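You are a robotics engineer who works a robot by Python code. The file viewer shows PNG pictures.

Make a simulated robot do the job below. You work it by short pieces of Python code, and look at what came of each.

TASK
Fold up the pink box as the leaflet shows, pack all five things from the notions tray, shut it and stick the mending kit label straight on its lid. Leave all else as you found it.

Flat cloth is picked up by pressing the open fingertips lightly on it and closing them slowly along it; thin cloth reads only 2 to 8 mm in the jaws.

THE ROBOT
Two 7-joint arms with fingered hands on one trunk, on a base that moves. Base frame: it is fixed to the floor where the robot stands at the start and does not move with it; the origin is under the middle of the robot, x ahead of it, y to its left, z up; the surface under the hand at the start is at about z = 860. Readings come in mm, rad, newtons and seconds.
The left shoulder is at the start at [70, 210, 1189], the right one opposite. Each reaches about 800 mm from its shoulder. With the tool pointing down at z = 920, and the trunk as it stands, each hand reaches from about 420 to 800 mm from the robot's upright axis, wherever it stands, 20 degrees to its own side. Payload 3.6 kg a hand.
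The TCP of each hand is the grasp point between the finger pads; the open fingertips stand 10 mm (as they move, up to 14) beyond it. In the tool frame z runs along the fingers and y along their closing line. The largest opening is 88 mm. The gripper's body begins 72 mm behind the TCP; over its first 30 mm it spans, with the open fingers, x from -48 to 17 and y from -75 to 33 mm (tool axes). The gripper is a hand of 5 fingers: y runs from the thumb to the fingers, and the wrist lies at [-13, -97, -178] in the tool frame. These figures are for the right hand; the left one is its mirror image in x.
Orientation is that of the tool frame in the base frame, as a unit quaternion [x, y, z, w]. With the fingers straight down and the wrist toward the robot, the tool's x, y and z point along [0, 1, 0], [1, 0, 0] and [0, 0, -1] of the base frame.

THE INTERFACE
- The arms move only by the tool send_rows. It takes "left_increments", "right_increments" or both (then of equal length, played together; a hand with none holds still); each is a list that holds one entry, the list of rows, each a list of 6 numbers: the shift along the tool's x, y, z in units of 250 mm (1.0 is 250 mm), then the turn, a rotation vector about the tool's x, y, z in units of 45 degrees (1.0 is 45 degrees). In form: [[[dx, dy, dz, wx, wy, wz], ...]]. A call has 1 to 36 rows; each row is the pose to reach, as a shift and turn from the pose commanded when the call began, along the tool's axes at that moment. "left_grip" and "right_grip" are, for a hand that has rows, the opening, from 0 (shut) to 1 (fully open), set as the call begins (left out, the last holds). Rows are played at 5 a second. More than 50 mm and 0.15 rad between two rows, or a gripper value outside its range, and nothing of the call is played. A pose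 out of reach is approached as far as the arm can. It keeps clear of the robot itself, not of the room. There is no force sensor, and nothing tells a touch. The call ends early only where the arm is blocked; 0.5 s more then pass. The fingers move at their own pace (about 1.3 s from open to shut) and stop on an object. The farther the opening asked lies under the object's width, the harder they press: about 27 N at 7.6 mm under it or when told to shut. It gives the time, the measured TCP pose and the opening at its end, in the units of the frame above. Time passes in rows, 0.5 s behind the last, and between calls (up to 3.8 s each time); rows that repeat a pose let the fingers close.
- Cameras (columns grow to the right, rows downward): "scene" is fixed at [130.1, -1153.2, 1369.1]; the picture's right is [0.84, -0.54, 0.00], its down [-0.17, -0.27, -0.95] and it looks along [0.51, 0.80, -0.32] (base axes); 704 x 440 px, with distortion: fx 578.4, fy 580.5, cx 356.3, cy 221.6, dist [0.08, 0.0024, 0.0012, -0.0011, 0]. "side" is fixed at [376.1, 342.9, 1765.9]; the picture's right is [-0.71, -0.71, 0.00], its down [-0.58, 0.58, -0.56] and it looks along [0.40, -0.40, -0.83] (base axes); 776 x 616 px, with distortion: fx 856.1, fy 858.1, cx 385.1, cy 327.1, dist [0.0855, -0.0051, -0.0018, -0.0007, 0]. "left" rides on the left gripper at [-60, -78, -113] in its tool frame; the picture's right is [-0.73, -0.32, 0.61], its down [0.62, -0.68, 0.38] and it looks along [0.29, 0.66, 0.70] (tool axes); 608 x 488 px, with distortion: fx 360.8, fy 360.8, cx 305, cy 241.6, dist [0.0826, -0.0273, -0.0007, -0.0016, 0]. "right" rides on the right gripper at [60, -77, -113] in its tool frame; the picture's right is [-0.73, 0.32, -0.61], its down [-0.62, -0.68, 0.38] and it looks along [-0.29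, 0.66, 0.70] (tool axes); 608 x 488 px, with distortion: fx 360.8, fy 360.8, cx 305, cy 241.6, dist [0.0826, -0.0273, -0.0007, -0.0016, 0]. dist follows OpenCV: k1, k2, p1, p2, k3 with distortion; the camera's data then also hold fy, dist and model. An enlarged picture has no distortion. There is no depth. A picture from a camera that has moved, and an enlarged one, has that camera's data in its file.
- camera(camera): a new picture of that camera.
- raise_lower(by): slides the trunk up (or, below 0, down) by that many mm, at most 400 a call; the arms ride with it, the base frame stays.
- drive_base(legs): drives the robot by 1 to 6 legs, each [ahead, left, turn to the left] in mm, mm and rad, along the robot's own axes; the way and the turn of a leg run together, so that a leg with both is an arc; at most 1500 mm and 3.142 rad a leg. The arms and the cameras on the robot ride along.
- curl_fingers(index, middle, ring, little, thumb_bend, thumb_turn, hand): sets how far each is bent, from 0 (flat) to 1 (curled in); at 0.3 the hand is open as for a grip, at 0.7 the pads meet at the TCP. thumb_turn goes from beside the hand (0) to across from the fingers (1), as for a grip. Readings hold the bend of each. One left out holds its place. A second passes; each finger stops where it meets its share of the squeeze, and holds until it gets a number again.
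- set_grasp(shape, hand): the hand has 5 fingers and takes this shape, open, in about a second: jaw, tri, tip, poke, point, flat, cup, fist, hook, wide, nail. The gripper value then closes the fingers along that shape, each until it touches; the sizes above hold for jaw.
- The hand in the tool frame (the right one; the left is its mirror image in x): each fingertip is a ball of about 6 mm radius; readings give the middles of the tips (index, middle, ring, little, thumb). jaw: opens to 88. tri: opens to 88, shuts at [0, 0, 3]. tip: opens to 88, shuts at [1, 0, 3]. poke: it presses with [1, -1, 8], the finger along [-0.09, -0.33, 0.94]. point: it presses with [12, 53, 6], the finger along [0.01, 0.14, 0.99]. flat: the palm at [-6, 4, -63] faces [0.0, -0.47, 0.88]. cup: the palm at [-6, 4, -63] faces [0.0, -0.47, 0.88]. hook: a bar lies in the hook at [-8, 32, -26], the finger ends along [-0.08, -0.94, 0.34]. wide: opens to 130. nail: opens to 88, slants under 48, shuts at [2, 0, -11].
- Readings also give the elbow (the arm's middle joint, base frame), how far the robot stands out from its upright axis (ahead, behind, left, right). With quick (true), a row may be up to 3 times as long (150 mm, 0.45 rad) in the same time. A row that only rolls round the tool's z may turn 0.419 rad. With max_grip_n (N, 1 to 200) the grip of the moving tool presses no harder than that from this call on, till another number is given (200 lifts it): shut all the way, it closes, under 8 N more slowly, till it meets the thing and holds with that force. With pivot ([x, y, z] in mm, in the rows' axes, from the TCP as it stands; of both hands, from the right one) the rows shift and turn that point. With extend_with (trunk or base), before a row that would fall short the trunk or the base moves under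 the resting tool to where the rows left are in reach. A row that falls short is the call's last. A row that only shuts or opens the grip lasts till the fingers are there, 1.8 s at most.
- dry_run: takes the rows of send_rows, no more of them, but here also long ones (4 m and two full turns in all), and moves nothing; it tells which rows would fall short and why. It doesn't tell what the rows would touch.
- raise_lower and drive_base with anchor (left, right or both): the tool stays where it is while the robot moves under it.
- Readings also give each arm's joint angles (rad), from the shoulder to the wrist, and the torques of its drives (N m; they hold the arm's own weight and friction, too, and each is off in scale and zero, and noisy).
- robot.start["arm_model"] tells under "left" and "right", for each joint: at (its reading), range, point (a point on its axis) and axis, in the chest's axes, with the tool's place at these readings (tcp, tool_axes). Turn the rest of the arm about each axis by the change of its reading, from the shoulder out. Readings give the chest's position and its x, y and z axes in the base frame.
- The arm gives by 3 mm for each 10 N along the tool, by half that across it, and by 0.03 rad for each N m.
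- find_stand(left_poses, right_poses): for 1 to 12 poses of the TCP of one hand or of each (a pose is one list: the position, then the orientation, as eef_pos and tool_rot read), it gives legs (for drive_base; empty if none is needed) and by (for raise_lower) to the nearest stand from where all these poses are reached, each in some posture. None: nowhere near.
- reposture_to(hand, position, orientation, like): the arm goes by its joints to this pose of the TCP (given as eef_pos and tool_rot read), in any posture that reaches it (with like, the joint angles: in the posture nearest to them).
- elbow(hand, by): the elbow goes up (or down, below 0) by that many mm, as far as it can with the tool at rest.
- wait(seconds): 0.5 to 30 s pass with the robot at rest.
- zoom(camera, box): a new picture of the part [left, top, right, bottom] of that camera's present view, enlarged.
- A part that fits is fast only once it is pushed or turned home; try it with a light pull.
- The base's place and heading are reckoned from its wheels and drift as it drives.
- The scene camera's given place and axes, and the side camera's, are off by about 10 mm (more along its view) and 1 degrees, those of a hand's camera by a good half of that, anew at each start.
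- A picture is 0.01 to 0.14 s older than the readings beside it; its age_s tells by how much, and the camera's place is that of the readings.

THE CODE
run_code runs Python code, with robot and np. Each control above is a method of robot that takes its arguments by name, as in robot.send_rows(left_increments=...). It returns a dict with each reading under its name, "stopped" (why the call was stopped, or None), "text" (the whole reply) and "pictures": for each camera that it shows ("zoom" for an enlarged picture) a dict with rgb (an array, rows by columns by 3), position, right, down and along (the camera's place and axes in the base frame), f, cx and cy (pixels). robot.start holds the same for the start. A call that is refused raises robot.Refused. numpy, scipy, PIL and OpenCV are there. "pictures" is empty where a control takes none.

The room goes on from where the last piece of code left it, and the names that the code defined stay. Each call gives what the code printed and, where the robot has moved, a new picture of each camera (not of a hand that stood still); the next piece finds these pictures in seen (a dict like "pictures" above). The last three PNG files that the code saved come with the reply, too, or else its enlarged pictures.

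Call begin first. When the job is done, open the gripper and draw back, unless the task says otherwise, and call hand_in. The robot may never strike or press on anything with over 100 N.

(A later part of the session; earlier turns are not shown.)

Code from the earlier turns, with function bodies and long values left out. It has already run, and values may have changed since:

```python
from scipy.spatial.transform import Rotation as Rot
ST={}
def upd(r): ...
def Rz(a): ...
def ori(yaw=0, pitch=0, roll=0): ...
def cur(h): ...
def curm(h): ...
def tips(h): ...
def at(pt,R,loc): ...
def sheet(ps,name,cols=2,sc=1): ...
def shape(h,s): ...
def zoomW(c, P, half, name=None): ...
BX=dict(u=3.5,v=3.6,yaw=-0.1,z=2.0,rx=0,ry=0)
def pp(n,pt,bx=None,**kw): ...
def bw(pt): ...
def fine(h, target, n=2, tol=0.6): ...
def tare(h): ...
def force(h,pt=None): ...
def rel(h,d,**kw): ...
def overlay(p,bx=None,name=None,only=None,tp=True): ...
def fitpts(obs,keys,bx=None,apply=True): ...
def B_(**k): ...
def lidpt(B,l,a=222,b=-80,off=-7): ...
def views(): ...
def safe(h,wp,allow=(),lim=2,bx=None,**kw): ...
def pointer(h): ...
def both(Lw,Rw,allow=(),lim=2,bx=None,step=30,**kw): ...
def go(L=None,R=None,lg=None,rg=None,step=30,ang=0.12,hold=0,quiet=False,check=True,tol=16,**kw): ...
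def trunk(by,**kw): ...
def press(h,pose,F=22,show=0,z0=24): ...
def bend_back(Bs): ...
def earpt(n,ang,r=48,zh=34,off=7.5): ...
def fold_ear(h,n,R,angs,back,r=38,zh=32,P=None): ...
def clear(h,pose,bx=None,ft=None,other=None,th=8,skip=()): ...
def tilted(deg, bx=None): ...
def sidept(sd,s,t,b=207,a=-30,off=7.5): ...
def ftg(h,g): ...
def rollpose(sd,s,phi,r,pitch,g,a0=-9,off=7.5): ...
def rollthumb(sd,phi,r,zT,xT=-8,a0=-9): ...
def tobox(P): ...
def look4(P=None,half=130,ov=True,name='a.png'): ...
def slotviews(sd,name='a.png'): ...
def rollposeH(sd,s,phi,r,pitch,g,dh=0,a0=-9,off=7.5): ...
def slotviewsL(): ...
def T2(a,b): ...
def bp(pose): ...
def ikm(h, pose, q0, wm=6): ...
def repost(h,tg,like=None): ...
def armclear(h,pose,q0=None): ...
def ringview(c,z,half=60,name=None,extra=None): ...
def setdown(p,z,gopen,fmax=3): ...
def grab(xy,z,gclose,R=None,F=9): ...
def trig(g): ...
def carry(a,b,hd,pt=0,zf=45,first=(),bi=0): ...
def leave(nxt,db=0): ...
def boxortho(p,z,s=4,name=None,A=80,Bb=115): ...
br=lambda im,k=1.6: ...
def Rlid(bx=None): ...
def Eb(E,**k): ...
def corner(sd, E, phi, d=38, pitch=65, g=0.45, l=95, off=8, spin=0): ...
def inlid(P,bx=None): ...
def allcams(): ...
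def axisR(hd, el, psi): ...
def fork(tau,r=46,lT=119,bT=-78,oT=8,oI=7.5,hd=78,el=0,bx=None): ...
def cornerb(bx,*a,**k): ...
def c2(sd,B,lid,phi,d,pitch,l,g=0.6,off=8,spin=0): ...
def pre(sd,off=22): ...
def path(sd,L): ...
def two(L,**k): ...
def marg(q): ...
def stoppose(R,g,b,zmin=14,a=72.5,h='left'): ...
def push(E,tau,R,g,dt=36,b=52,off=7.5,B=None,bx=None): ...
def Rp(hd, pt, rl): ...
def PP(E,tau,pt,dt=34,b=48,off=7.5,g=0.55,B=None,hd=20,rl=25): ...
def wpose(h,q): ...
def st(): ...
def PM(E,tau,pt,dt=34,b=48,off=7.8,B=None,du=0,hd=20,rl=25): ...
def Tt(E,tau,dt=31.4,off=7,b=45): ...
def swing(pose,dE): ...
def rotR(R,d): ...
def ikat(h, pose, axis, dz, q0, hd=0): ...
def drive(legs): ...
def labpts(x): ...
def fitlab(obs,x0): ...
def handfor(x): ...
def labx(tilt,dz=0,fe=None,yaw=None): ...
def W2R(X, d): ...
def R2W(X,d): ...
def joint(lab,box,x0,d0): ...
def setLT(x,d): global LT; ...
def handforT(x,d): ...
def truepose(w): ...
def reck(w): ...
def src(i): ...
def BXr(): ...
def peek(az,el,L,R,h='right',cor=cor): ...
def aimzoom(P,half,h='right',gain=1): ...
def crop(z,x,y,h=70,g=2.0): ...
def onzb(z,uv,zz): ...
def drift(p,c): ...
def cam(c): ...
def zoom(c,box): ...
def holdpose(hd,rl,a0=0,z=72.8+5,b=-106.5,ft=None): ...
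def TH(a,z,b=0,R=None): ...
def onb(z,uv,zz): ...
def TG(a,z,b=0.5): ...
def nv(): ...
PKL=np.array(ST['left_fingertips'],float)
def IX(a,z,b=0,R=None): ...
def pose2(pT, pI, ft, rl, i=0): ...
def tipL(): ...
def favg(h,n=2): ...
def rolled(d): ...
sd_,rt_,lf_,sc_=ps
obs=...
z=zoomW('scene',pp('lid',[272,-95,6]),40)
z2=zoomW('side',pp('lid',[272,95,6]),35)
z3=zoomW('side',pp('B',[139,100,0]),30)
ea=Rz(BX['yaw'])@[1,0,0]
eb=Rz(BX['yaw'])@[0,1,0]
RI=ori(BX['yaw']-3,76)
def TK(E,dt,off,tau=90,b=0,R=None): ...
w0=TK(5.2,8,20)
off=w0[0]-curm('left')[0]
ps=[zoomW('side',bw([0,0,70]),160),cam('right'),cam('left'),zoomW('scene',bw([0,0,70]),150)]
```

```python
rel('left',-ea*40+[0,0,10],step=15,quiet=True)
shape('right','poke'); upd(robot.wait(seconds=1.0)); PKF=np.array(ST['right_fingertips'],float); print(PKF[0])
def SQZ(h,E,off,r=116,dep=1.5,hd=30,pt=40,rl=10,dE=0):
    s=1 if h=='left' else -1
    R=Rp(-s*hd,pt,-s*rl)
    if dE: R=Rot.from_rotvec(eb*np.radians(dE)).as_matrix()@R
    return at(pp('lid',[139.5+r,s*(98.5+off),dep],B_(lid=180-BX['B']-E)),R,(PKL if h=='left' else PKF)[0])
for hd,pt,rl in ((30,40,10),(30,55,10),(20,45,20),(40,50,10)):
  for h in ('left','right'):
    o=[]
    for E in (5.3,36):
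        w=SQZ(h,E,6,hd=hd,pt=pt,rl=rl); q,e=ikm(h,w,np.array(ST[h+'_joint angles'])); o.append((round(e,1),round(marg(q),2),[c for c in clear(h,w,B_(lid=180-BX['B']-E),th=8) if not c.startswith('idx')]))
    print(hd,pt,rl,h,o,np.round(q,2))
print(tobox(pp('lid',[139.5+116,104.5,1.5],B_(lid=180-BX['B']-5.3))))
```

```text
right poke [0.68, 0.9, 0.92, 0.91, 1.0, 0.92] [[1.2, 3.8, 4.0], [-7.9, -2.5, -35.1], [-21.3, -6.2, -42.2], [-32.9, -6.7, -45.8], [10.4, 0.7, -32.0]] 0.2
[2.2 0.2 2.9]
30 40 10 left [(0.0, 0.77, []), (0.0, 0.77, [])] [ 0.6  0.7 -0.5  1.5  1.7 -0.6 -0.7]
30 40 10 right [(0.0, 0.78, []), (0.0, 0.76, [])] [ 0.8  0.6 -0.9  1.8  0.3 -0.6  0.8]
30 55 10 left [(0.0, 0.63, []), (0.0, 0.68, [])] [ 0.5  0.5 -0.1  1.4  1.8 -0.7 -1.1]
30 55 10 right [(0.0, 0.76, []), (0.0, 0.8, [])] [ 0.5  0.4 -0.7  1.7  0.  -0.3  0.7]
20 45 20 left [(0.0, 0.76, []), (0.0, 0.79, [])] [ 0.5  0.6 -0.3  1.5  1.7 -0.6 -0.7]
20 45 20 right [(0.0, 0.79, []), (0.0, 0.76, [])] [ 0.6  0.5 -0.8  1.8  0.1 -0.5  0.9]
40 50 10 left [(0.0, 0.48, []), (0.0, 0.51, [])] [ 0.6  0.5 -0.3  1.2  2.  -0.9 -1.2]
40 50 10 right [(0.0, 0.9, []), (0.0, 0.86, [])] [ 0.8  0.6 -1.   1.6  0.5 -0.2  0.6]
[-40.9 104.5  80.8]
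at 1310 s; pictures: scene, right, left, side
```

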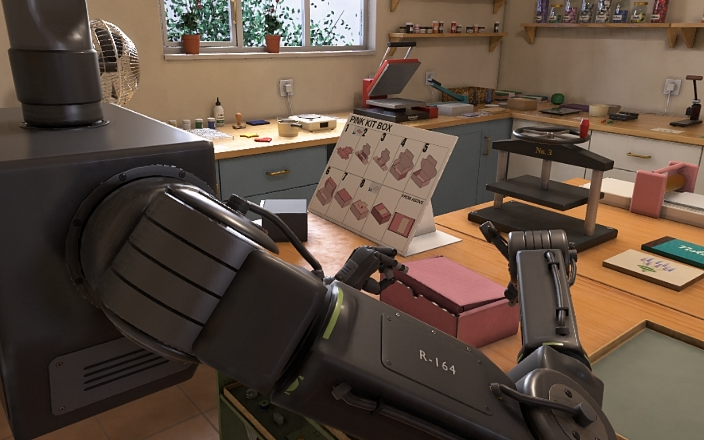

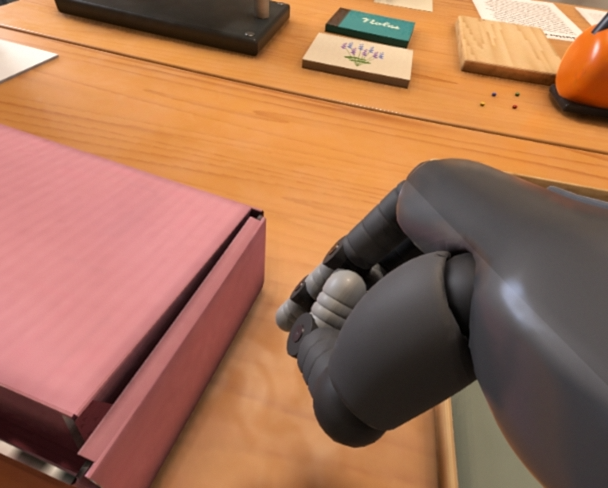

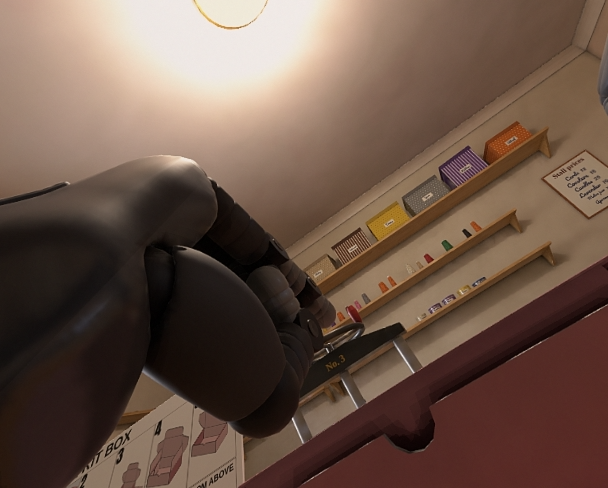

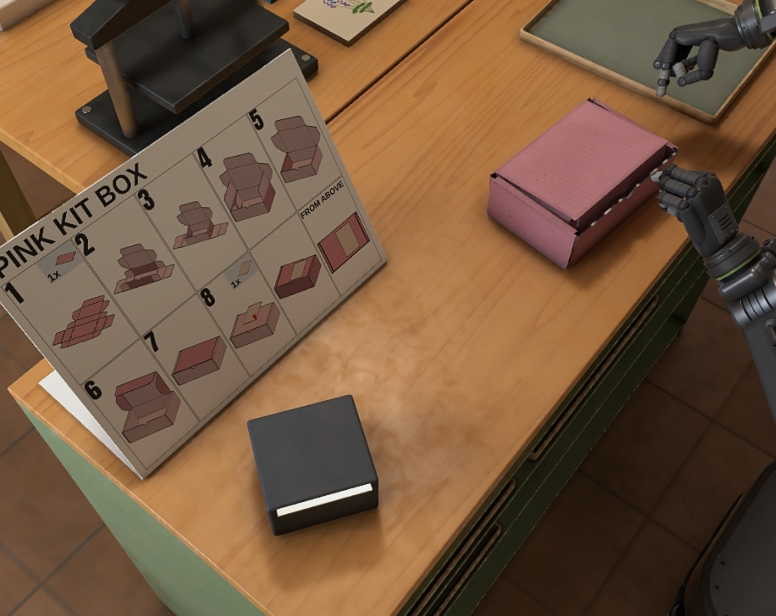

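```python
def SQ2(h,E,off,dep=1.8): return SQZ(h,E,off,r=121,dep=dep,hd=30,pt=50,rl=15)
wl=SQ2('left',5.3,18); wr=SQ2('right',5.3,18)
P,R=cur('left')
safe('left',[(P+[-10,90,25],ori(-25,62)),(wl[0]+[-10,15,30],wl[1]),wl],step=25,hold=1,quiet=True)
safe('right',[(wr[0]+[0,-15,25],wr[1]),wr],step=20,hold=1,quiet=True)
fine('left',wl); fine('right',wr)
OFF={'left':cur('left')[0]-wl[0],'right':cur('right')[0]-wr[0]}; print(OFF)
print(tobox(tips('left')[0]),tobox(tips('right')[0]))
def ev(E=5.3):
    b=B_(lid=180-BX['B']-E)
    return [zoomW('side',pp('lid',[260,97,0],b),50),zoomW('scene',pp('lid',[260,-97,0],b),50),zoomW('left',pp('lid',[260,97,0],b),45),zoomW('right',pp('lid',[260,-97,0],b),45)]
sheet(ev(),'a.png')
```

```text
{'left': array([ 2.9, -0.3,  1.1]), 'right': array([ 0.1, -0.9, -2.2])}
[-47.2 117.1  80.1] [ -46.6 -117.7   80.3]
at 1317 s; pictures: scene, right, left, side, a.png
```

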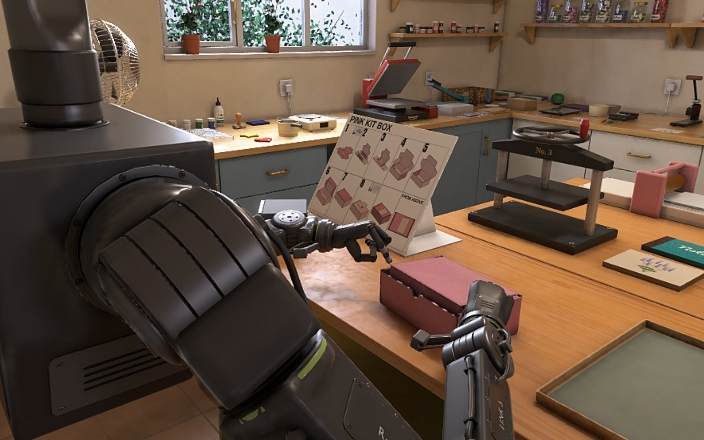

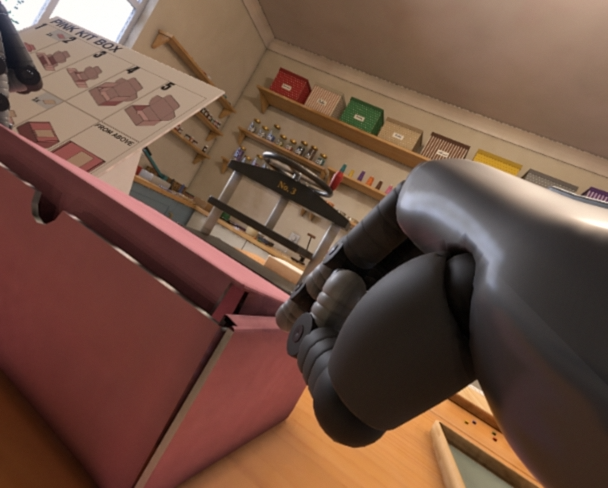

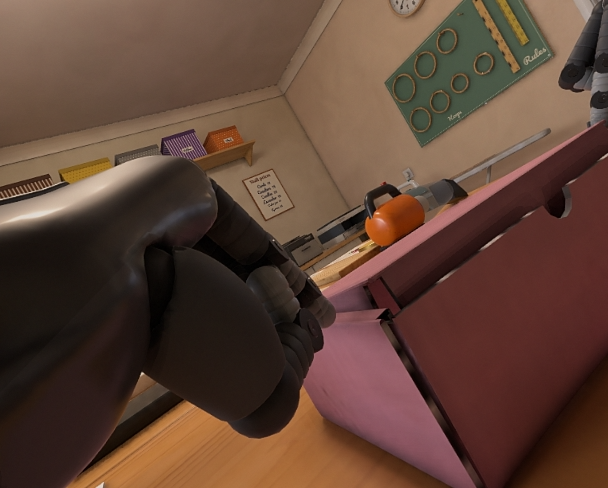

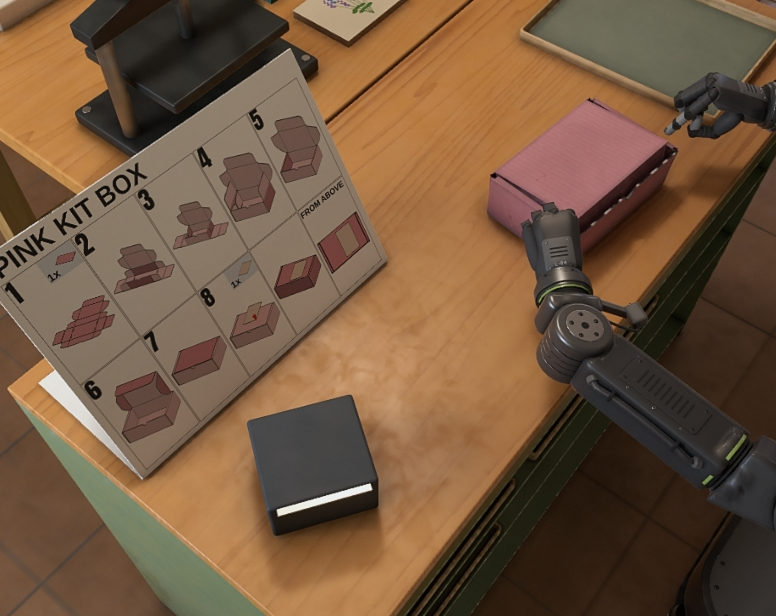

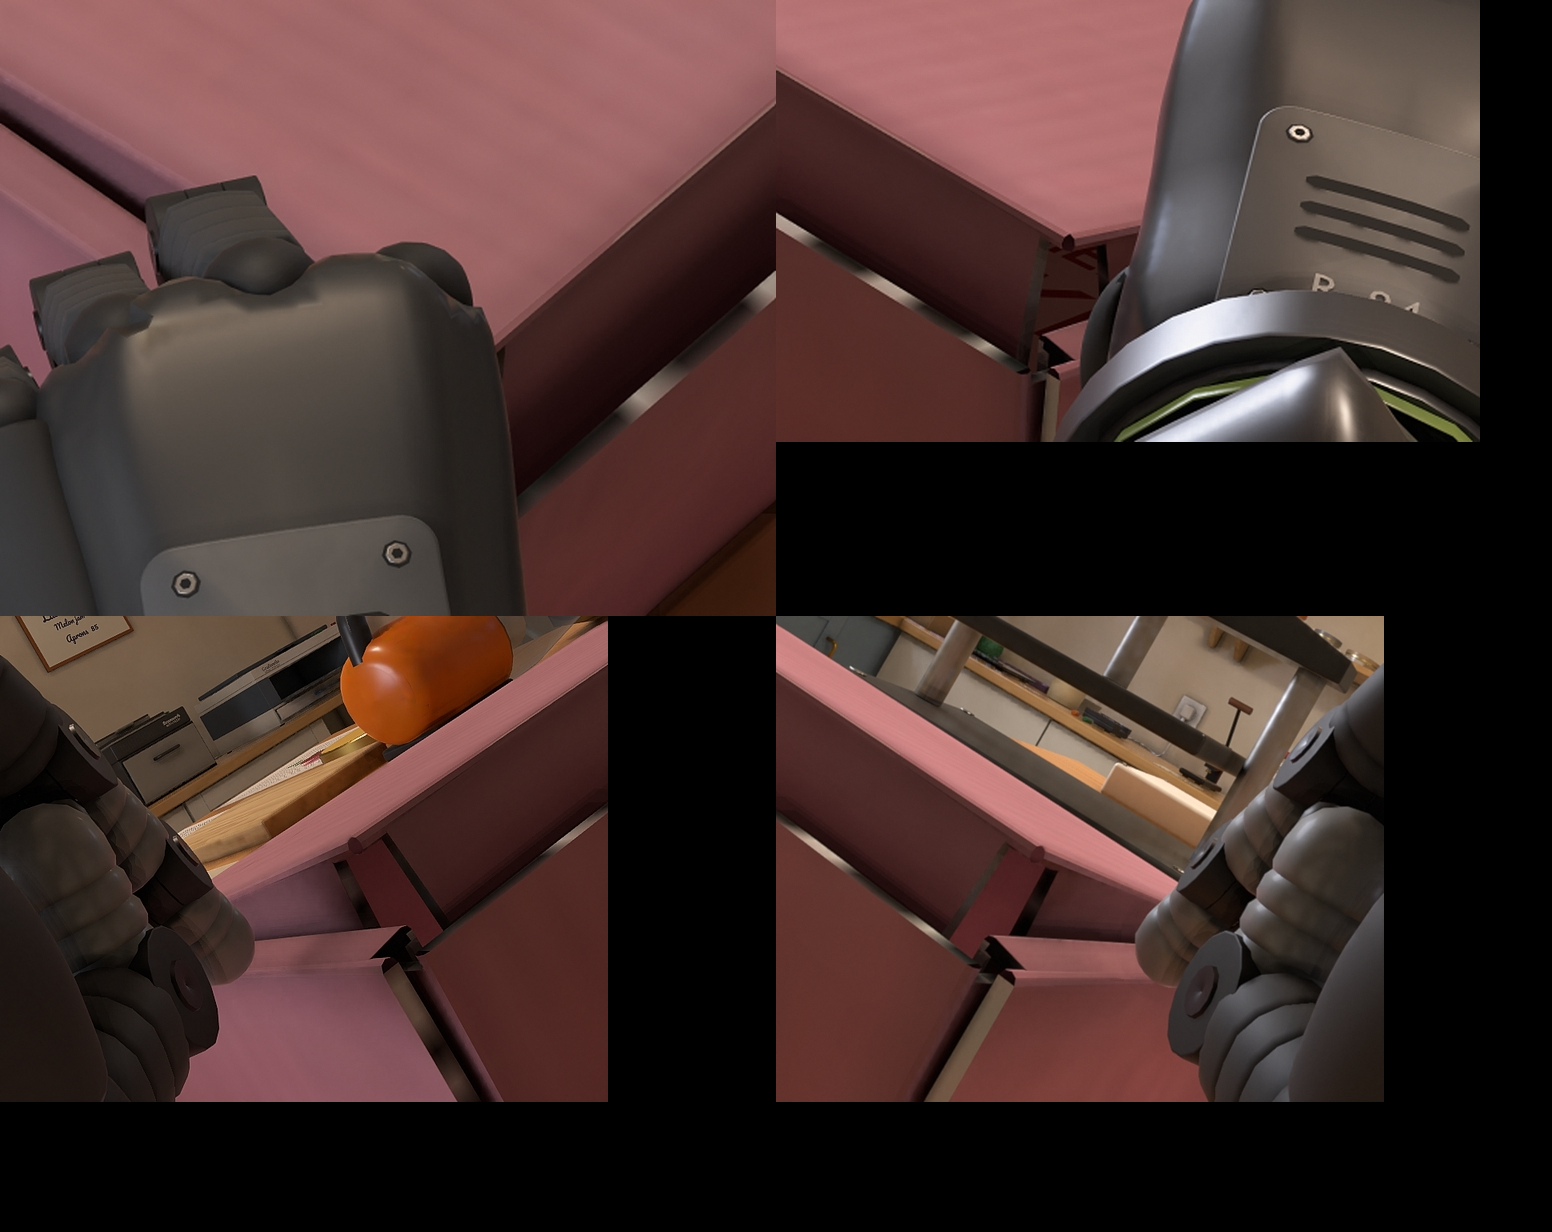

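```python
def sq(L,**k):
    a={h:[(lambda w:(w[0]+OFF[h],w[1]))(SQ2(h,*x)) for x in L] for h in OFF}
    go(L=a['left'],R=a['right'],quiet=True,**k)
sq([(5.3,9)],step=3,hold=1); tare('left'); tare('right')
for o in (6,4,2.5,1.5):
    sq([(5.3,o)],step=2,hold=1); fl,fr=force('left'),force('right'); print(o,fl,fr,tobox(tips('left')[0]),tobox(tips('right')[0]))
    if fl[1]-fr[1]>7: break
OS=o
sq([(9,OS),(13,OS),(18,OS)],step=3,hold=1); print(force('left'),force('right'),tobox(tips('left')[0]),tobox(tips('right')[0]))
sheet(ev(18),'a.png')
```

```text
6 [-1.4  0.5 -0.2] [ 0.4  0.2 -0.1] [-46.9 104.2  79.8] [ -46.1 -106.2   79.6]
4 [ 0.6  0.6 -0.1] [-1.2 -1.6  0.3] [-46.3 104.1  79.7] [ -44.7 -105.5   81.9]
2.5 [-0.3  4.6 -1. ] [ 1.  -3.4  0.1] [-45.9 103.7  79.8] [ -45.4 -105.7   79.7]
[ 0.6  2.2 -1.1] [-2.1 -4.3 -0.2] [-39.9 105.1 106.7] [ -40.5 -104.6  107.2]
at 1324 s; pictures: scene, right, left, side, a.png
```

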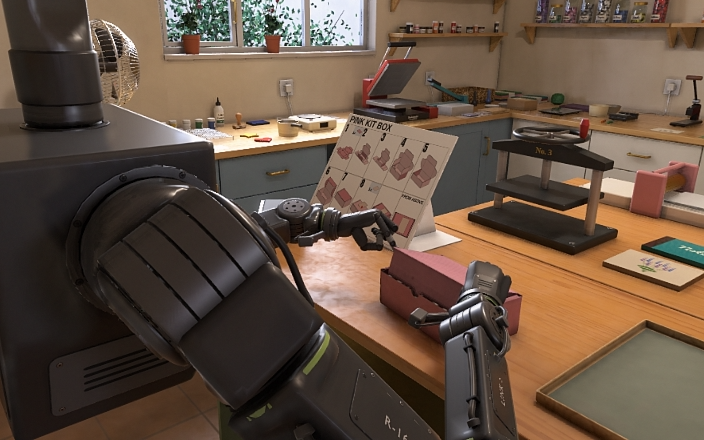

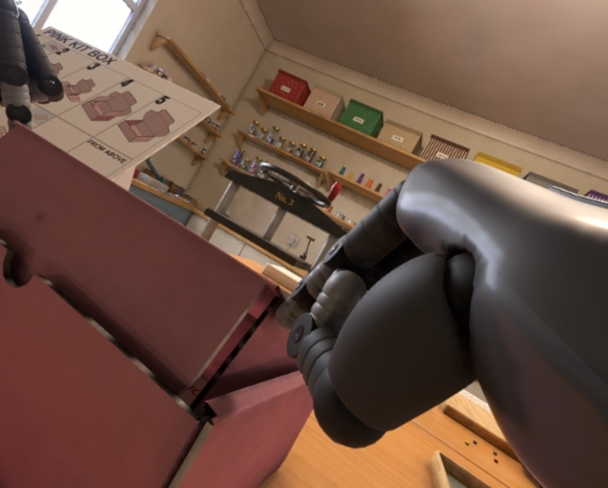

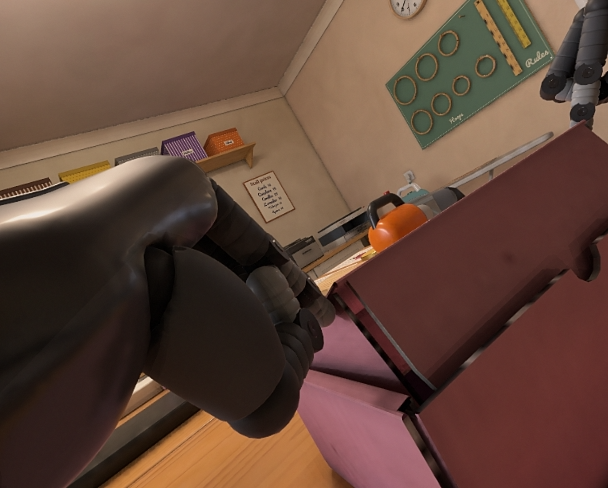

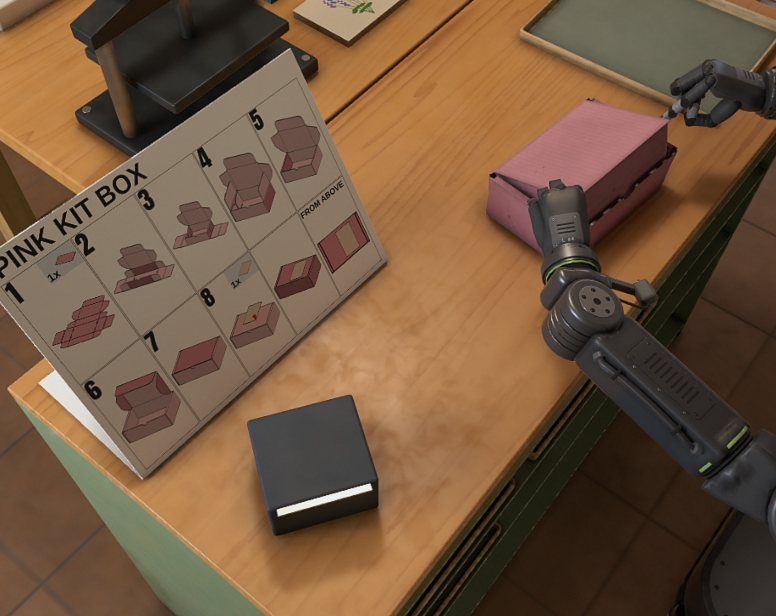

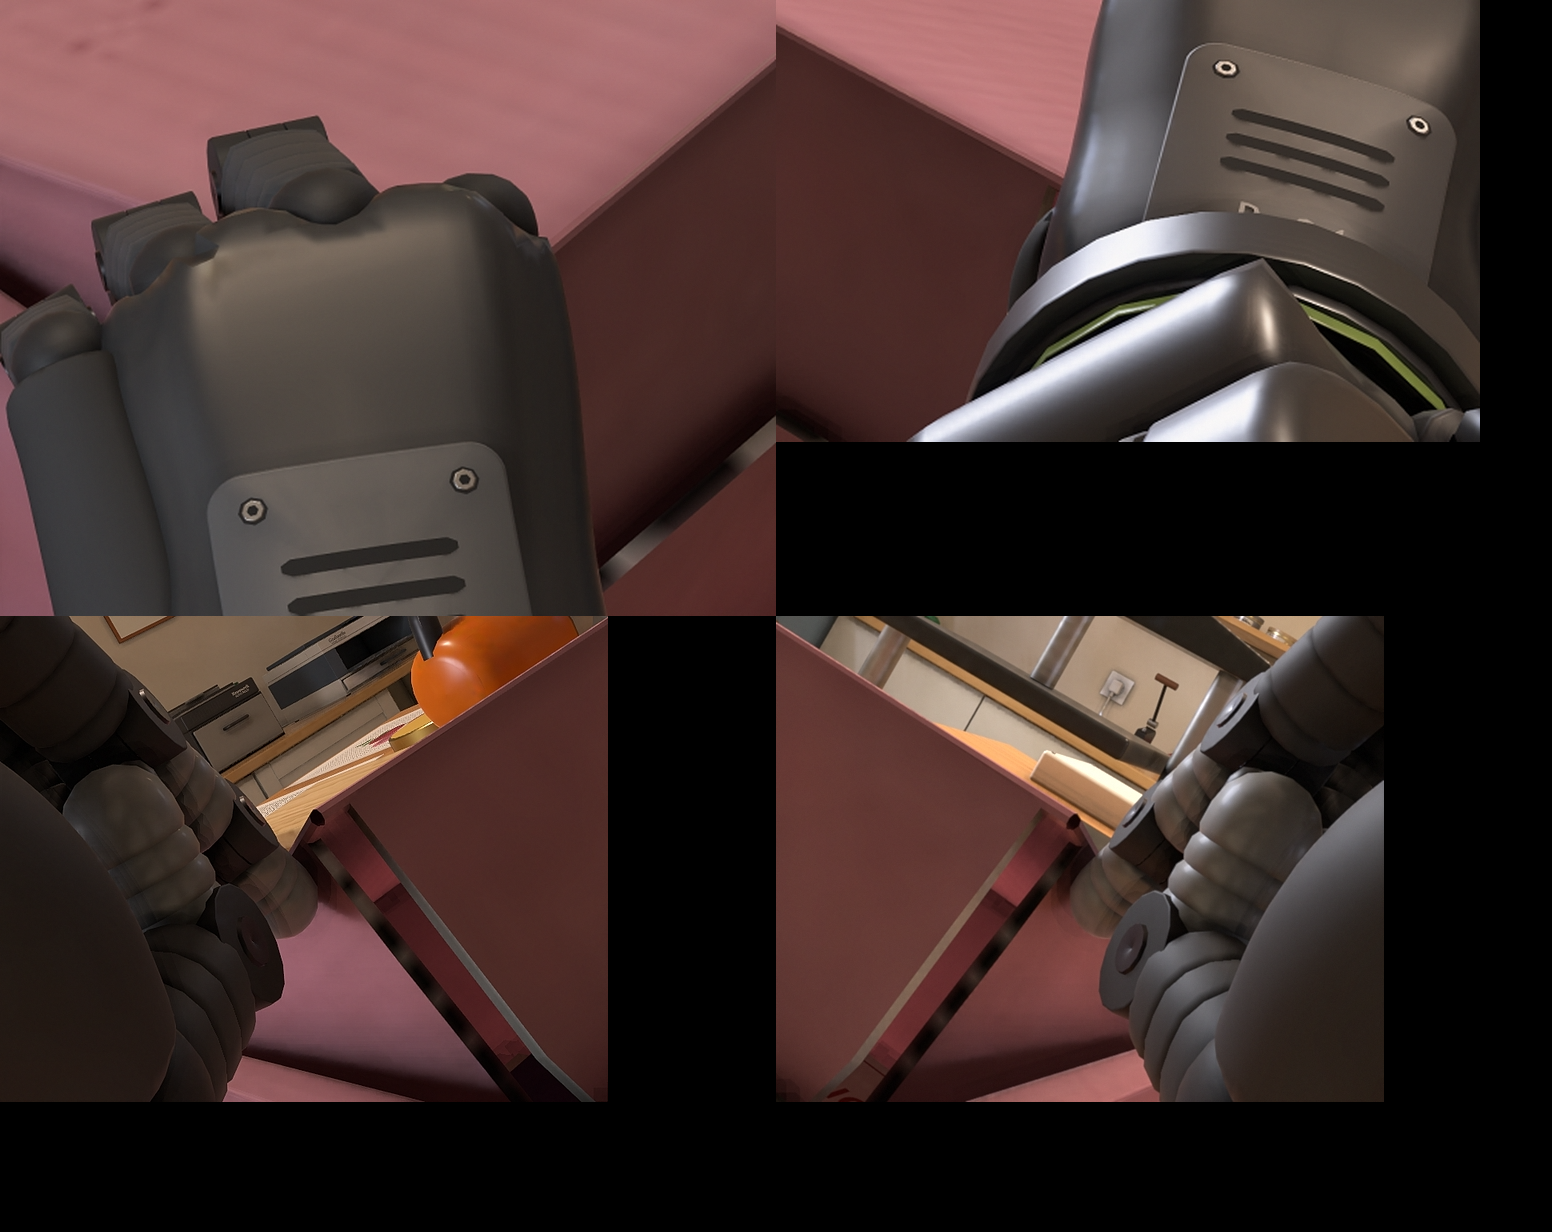

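```python
sq([(24,OS),(30,OS),(35,OS),(40,OS)],step=4,hold=1); print(force('left'),force('right'),tobox(tips('left')[0]),tobox(tips('right')[0]))
BX['lid']=180-BX['B']-40
ps=look4(bw([0,0,90]),170,ov=['lid','tuck','dL','dR','F','sL','sR'])
```

```text
[-3.   5.3 -0.7] [-5.5 -5.2 -1.9] [-18.5 103.6 147.7] [ -19.4 -104.3  148.4]
at 1328 s; pictures: scene, right, left, side, a.png
```

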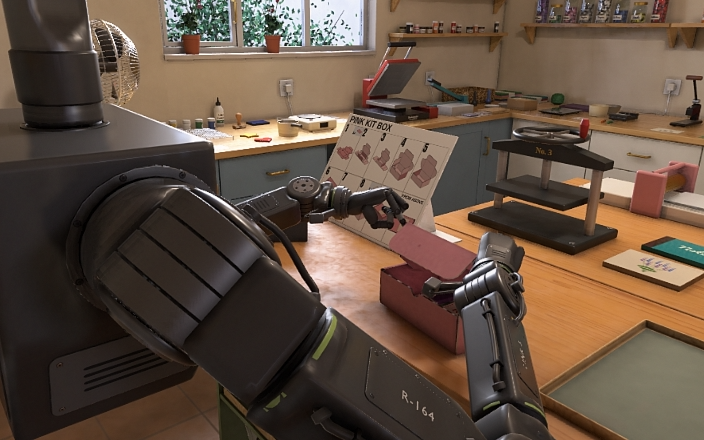

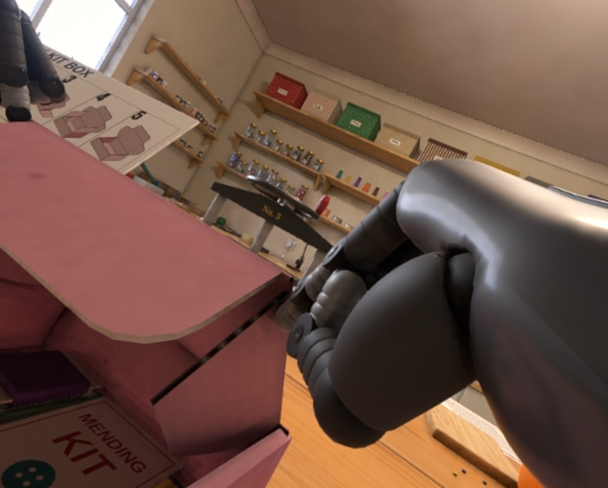

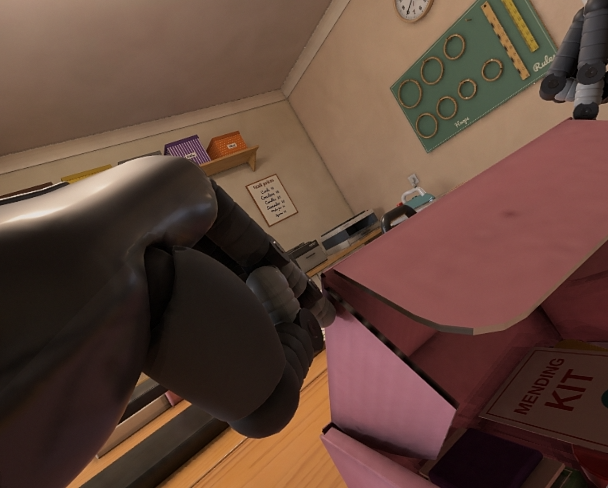

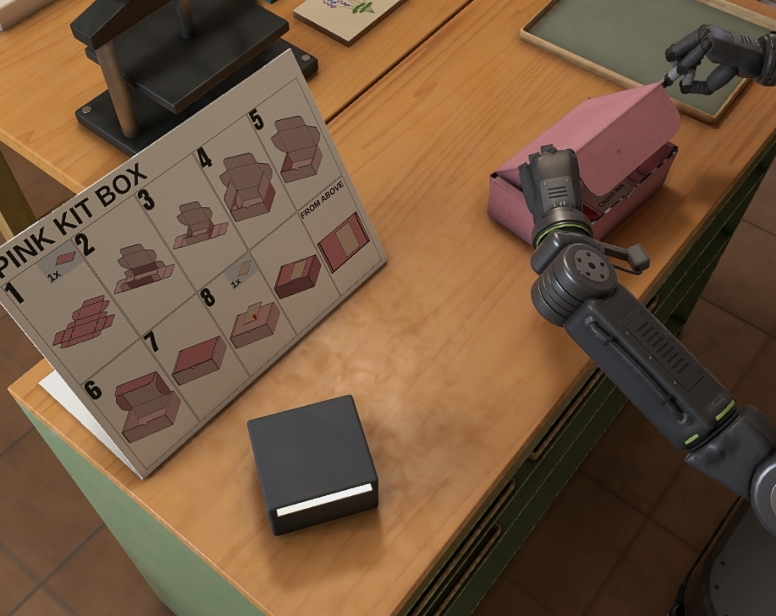

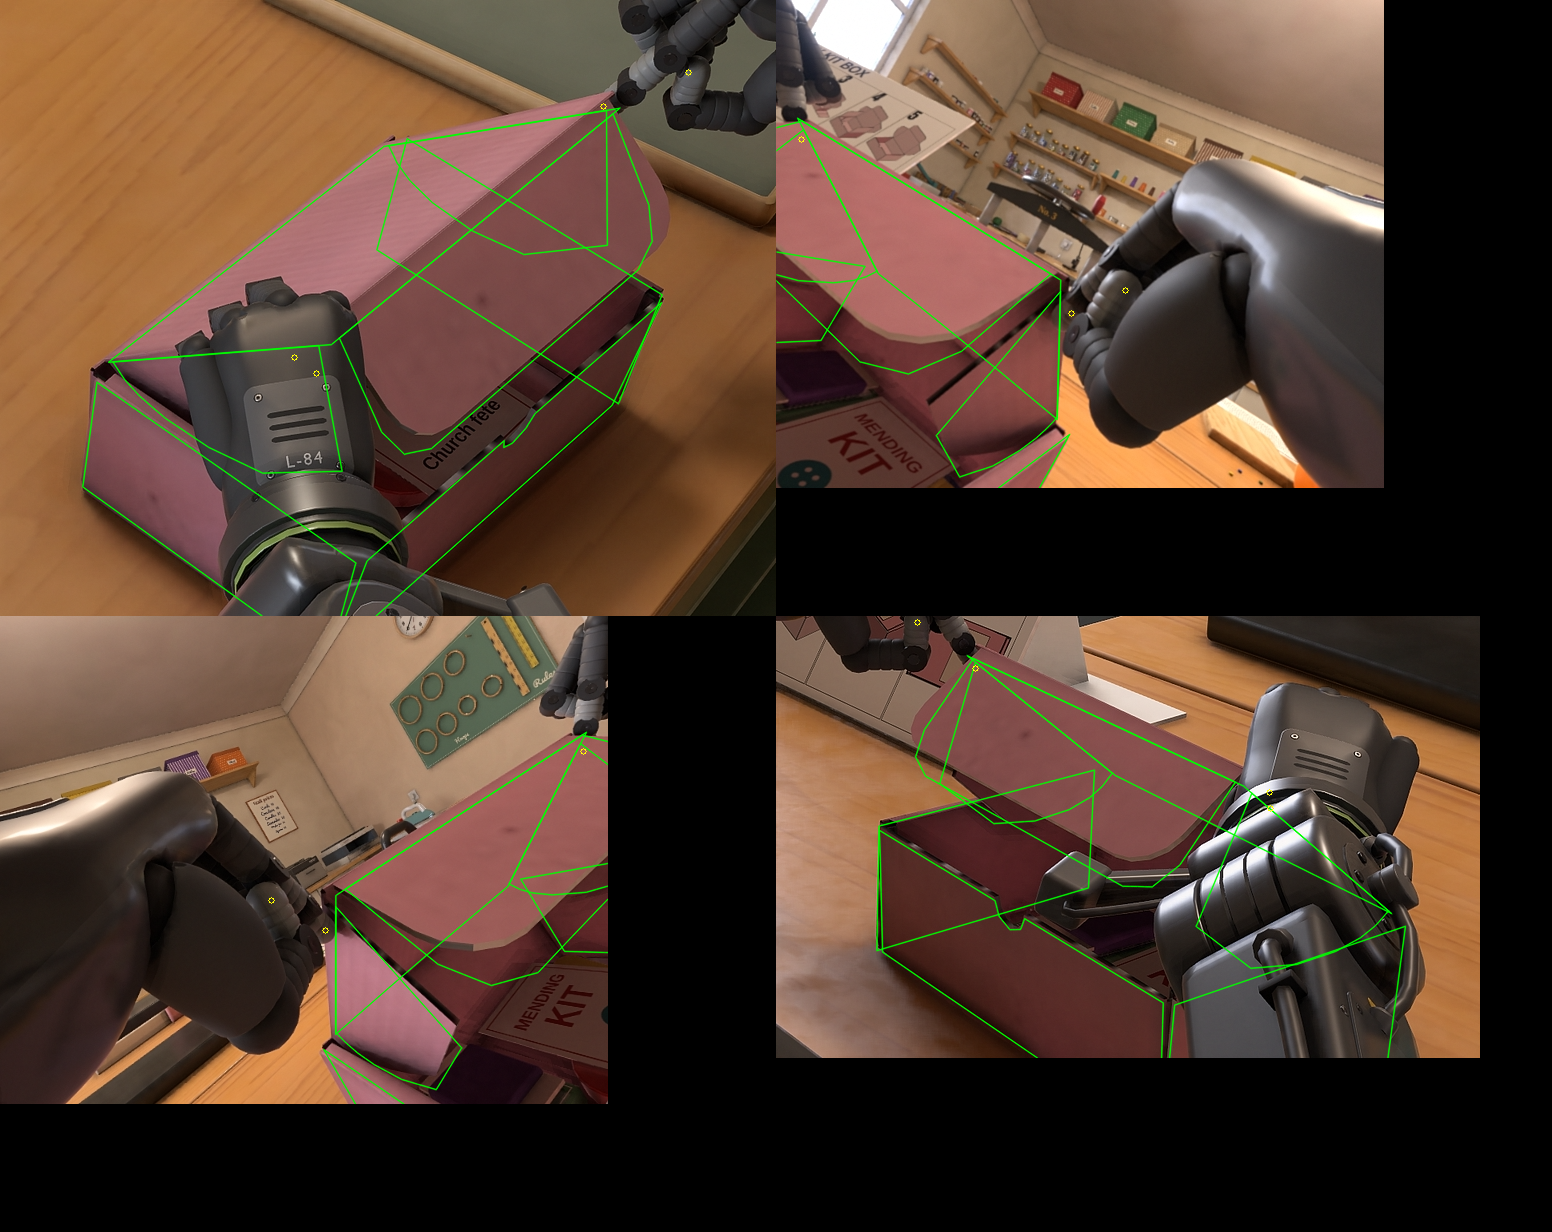

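```python
BX['tuck']=82
for E in (60,80,100,115):
    o=[]
    for h in OFF:
        w=SQ2(h,E,6); q,e=ikm(h,w,np.array(ST[h+'_joint angles'])); o.append((h,round(e,1),round(marg(q),2),[c for c in clear(h,w,B_(lid=180-BX['B']-E-2),th=8) if not c.startswith('idx')]))
    print(E,o)
sq([(48,OS,0.8),(56,OS,0),(64,OS,0),(72,OS,0),(80,OS,0)],step=5,hold=1); print(force('left'),force('right'),tobox(tips('left')[0]),tobox(tips('right')[0]))
BX['lid']=180-BX['B']-82
ps=look4(bw([10,0,110]),190,ov=['lid','tuck','dL','dR','F','sL','sR'])
```

```text
60 [('left', 0.0, 0.59, []), ('right', 0.0, 0.89, [])]
80 [('left', 0.0, 0.55, []), ('right', 0.0, 0.93, [])]
100 [('left', 0.0, 0.45, []), ('right', 0.0, 0.88, [])]
115 [('left', 14.6, 0.16, []), ('right', 0.0, 0.79, [])]
[-3.9  6.1 -3.7] [-12.5  -6.8  -3.2] [ 55.7 103.6 190.5] [  54.8 -104.   190.7]
at 1333 s; pictures: scene, right, left, side, a.png
```

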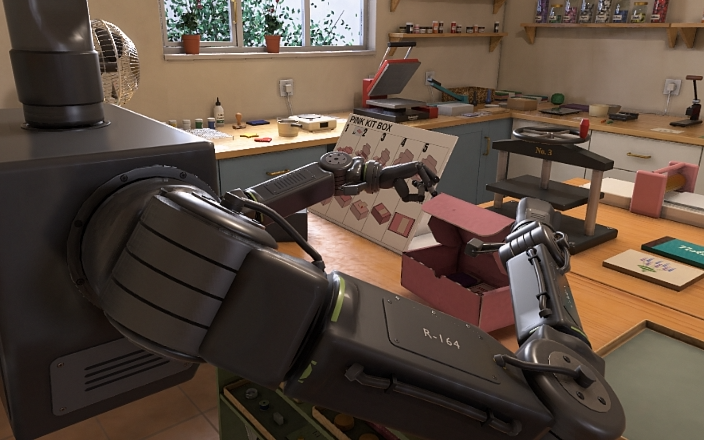

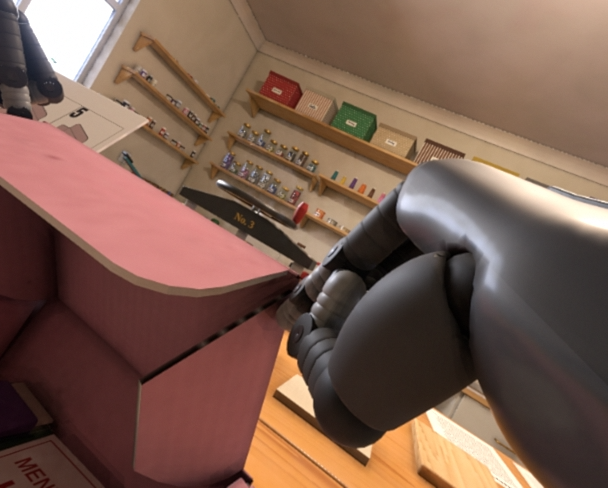

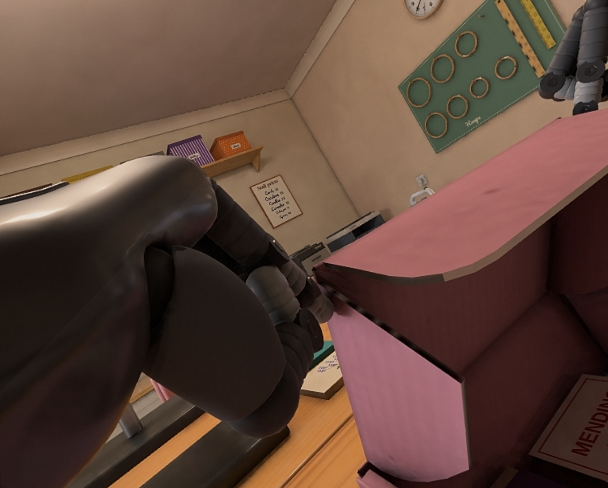

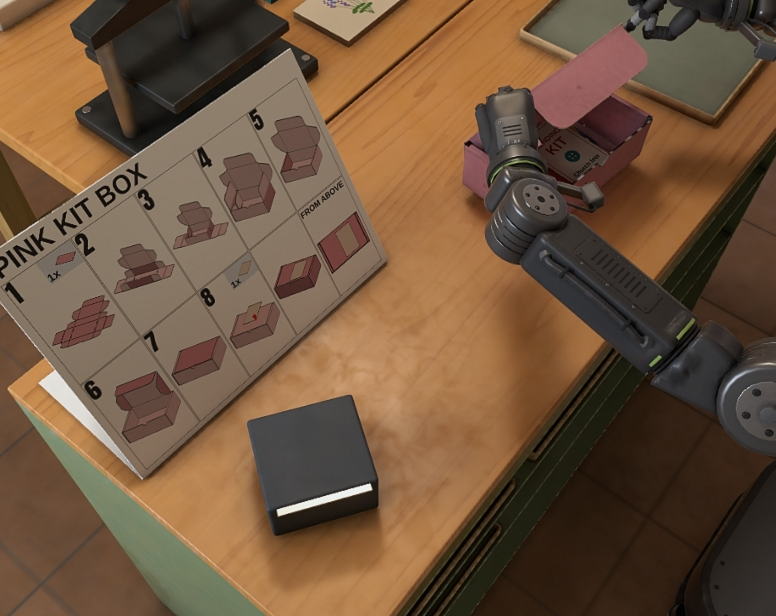

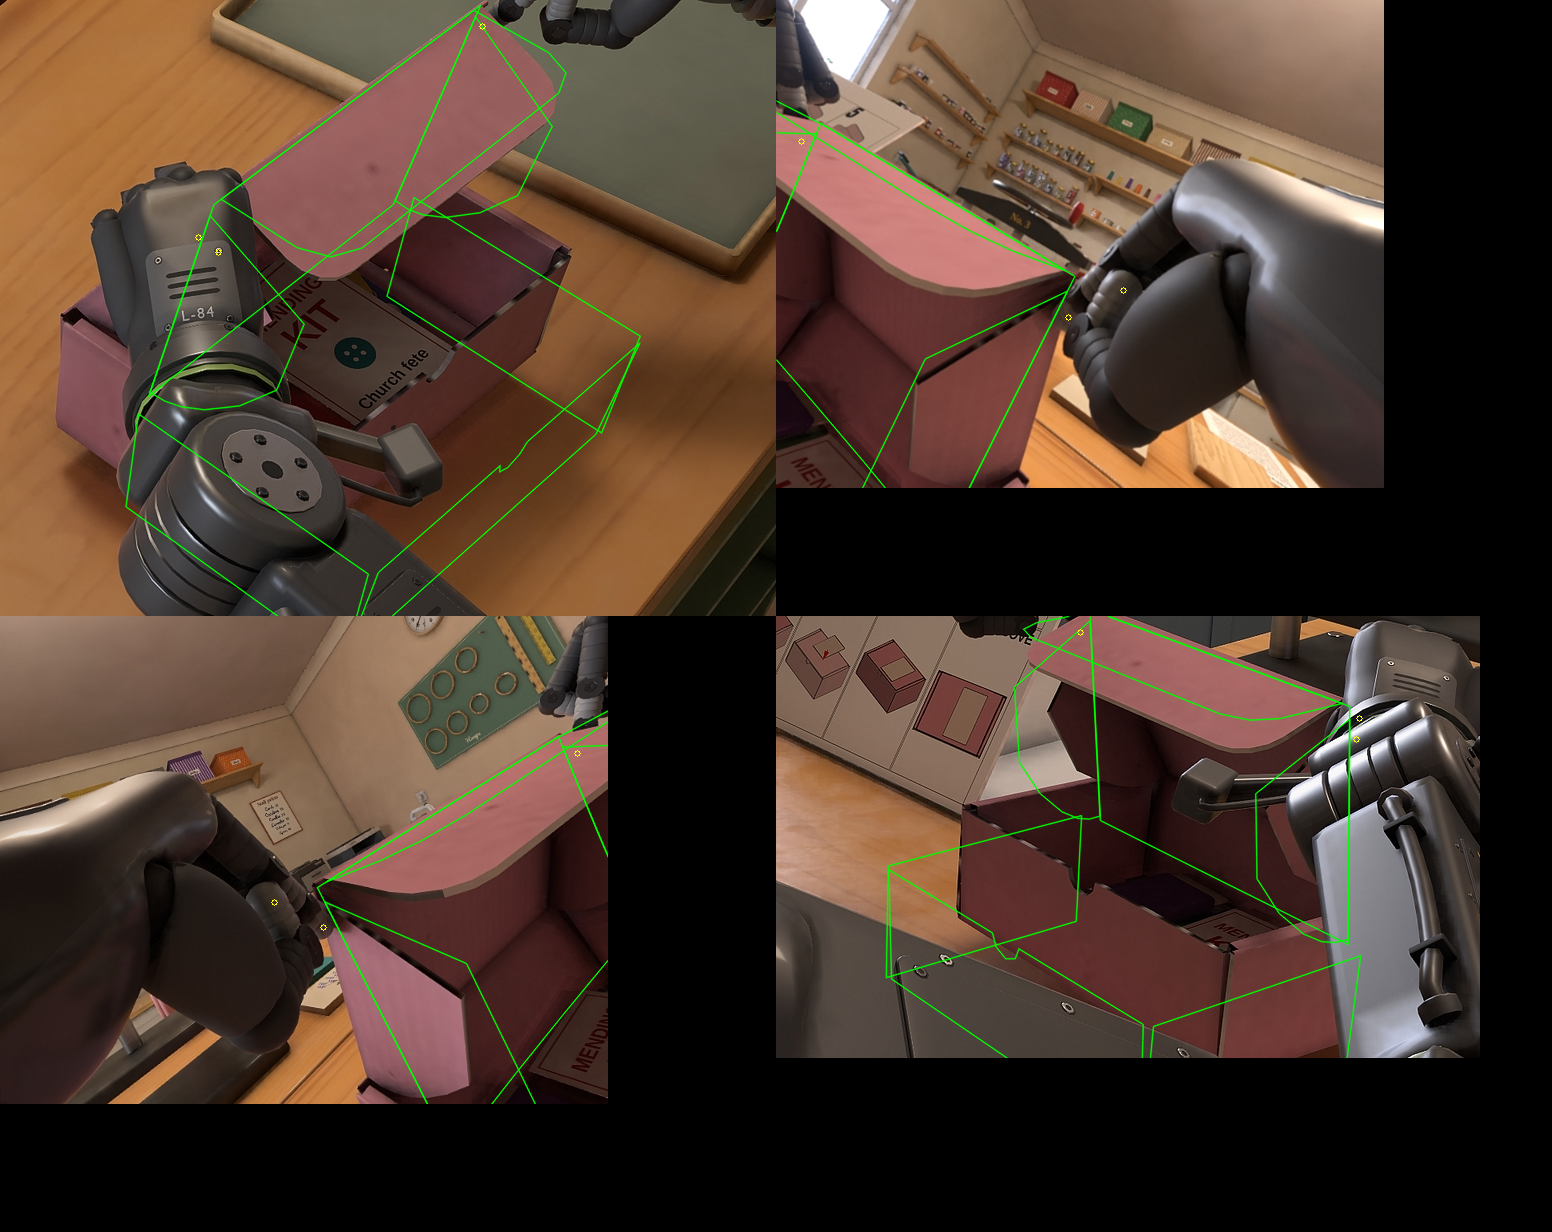

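```python
sd_,rt_,lf_,sc_=ps
obs=[(sd_,'sL',(71,177.5),(62,313)),(sd_,'sR',(-71,-177.5),(570,248)),(sd_,'sL',(71,108),(56,428)),(sd_,'F',(-139,11),(424,373)),(sd_,'F',(-139,-11),(455,346)),(sd_,'F',(-139,-105),(570,256)),(sd_,'F',(-69.5,-105),(537,349)),
(sd_,'lid',(275,-97),(484,5)),(sd_,'tuck',(338,72),(335,278)),
(rt_,'dR',(247,-157),(917-776,381)),(rt_,'dR',(200,-157),(910-776,470)),(rt_,'lid',(275,-97),(1075-776,275)),(rt_,'tuck',(338,-72),(915-776,285)),
(lf_,'dL',(247,157),(464,996-616)),(lf_,'dL',(200,157),(470,1085-616)),(lf_,'lid',(275,97),(320,883-616)),(lf_,'tuck',(338,72),(476,883-616)),
(sc_,'sL',(-71,177.5),(963-776,806-616)),(sc_,'sL',(-71,108),(959-776,917-616)),(sc_,'sR',(-71,-177.5),(1231-776,953-616)),(sc_,'dL',(247,157),(1049-776,710-616)),(sc_,'dL',(200,157),(1083-776,768-616))]
BX.update(u=25,z=10,ry=8,lid=45)
fitpts(obs,['u','v','z','yaw','ry','B','lid','tuck','dL','dR'])
print(pp('base',[[69.5,0,-1.5],[-69.5,0,-1.5]]), inlid(tips('left')[0]),inlid(tips('right')[0]))
sheet([overlay(p,only=['lid','tuck','dL','dR','F','sL','sR']) for p in ps],'a.png')
```

```text
{'u': 26.7, 'v': -74.3, 'z': 23.9, 'yaw': -8.6, 'ry': 2.7, 'B': 86.5, 'lid': 36.7, 'tuck': 82.2, 'dL': 98.6, 'dR': 104.9} res mm [6.8, 0.7, 1.8, 0.8, 2.0, 0.4, 3.0, 0.8, 1.8, 0.9, 0.3, 1.1, 6.6, 2.9, 3.0, 2.0, 3.8, 2.3, 0.5, 0.9, 1.4, 3.8]
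[[ 95.3 -84.7  19.1]
 [-42.  -63.9  25.7]] [123.  105.1 -11.1] [ 121.  -102.4   -7.4]
at 1333 s; pictures: a.png
```

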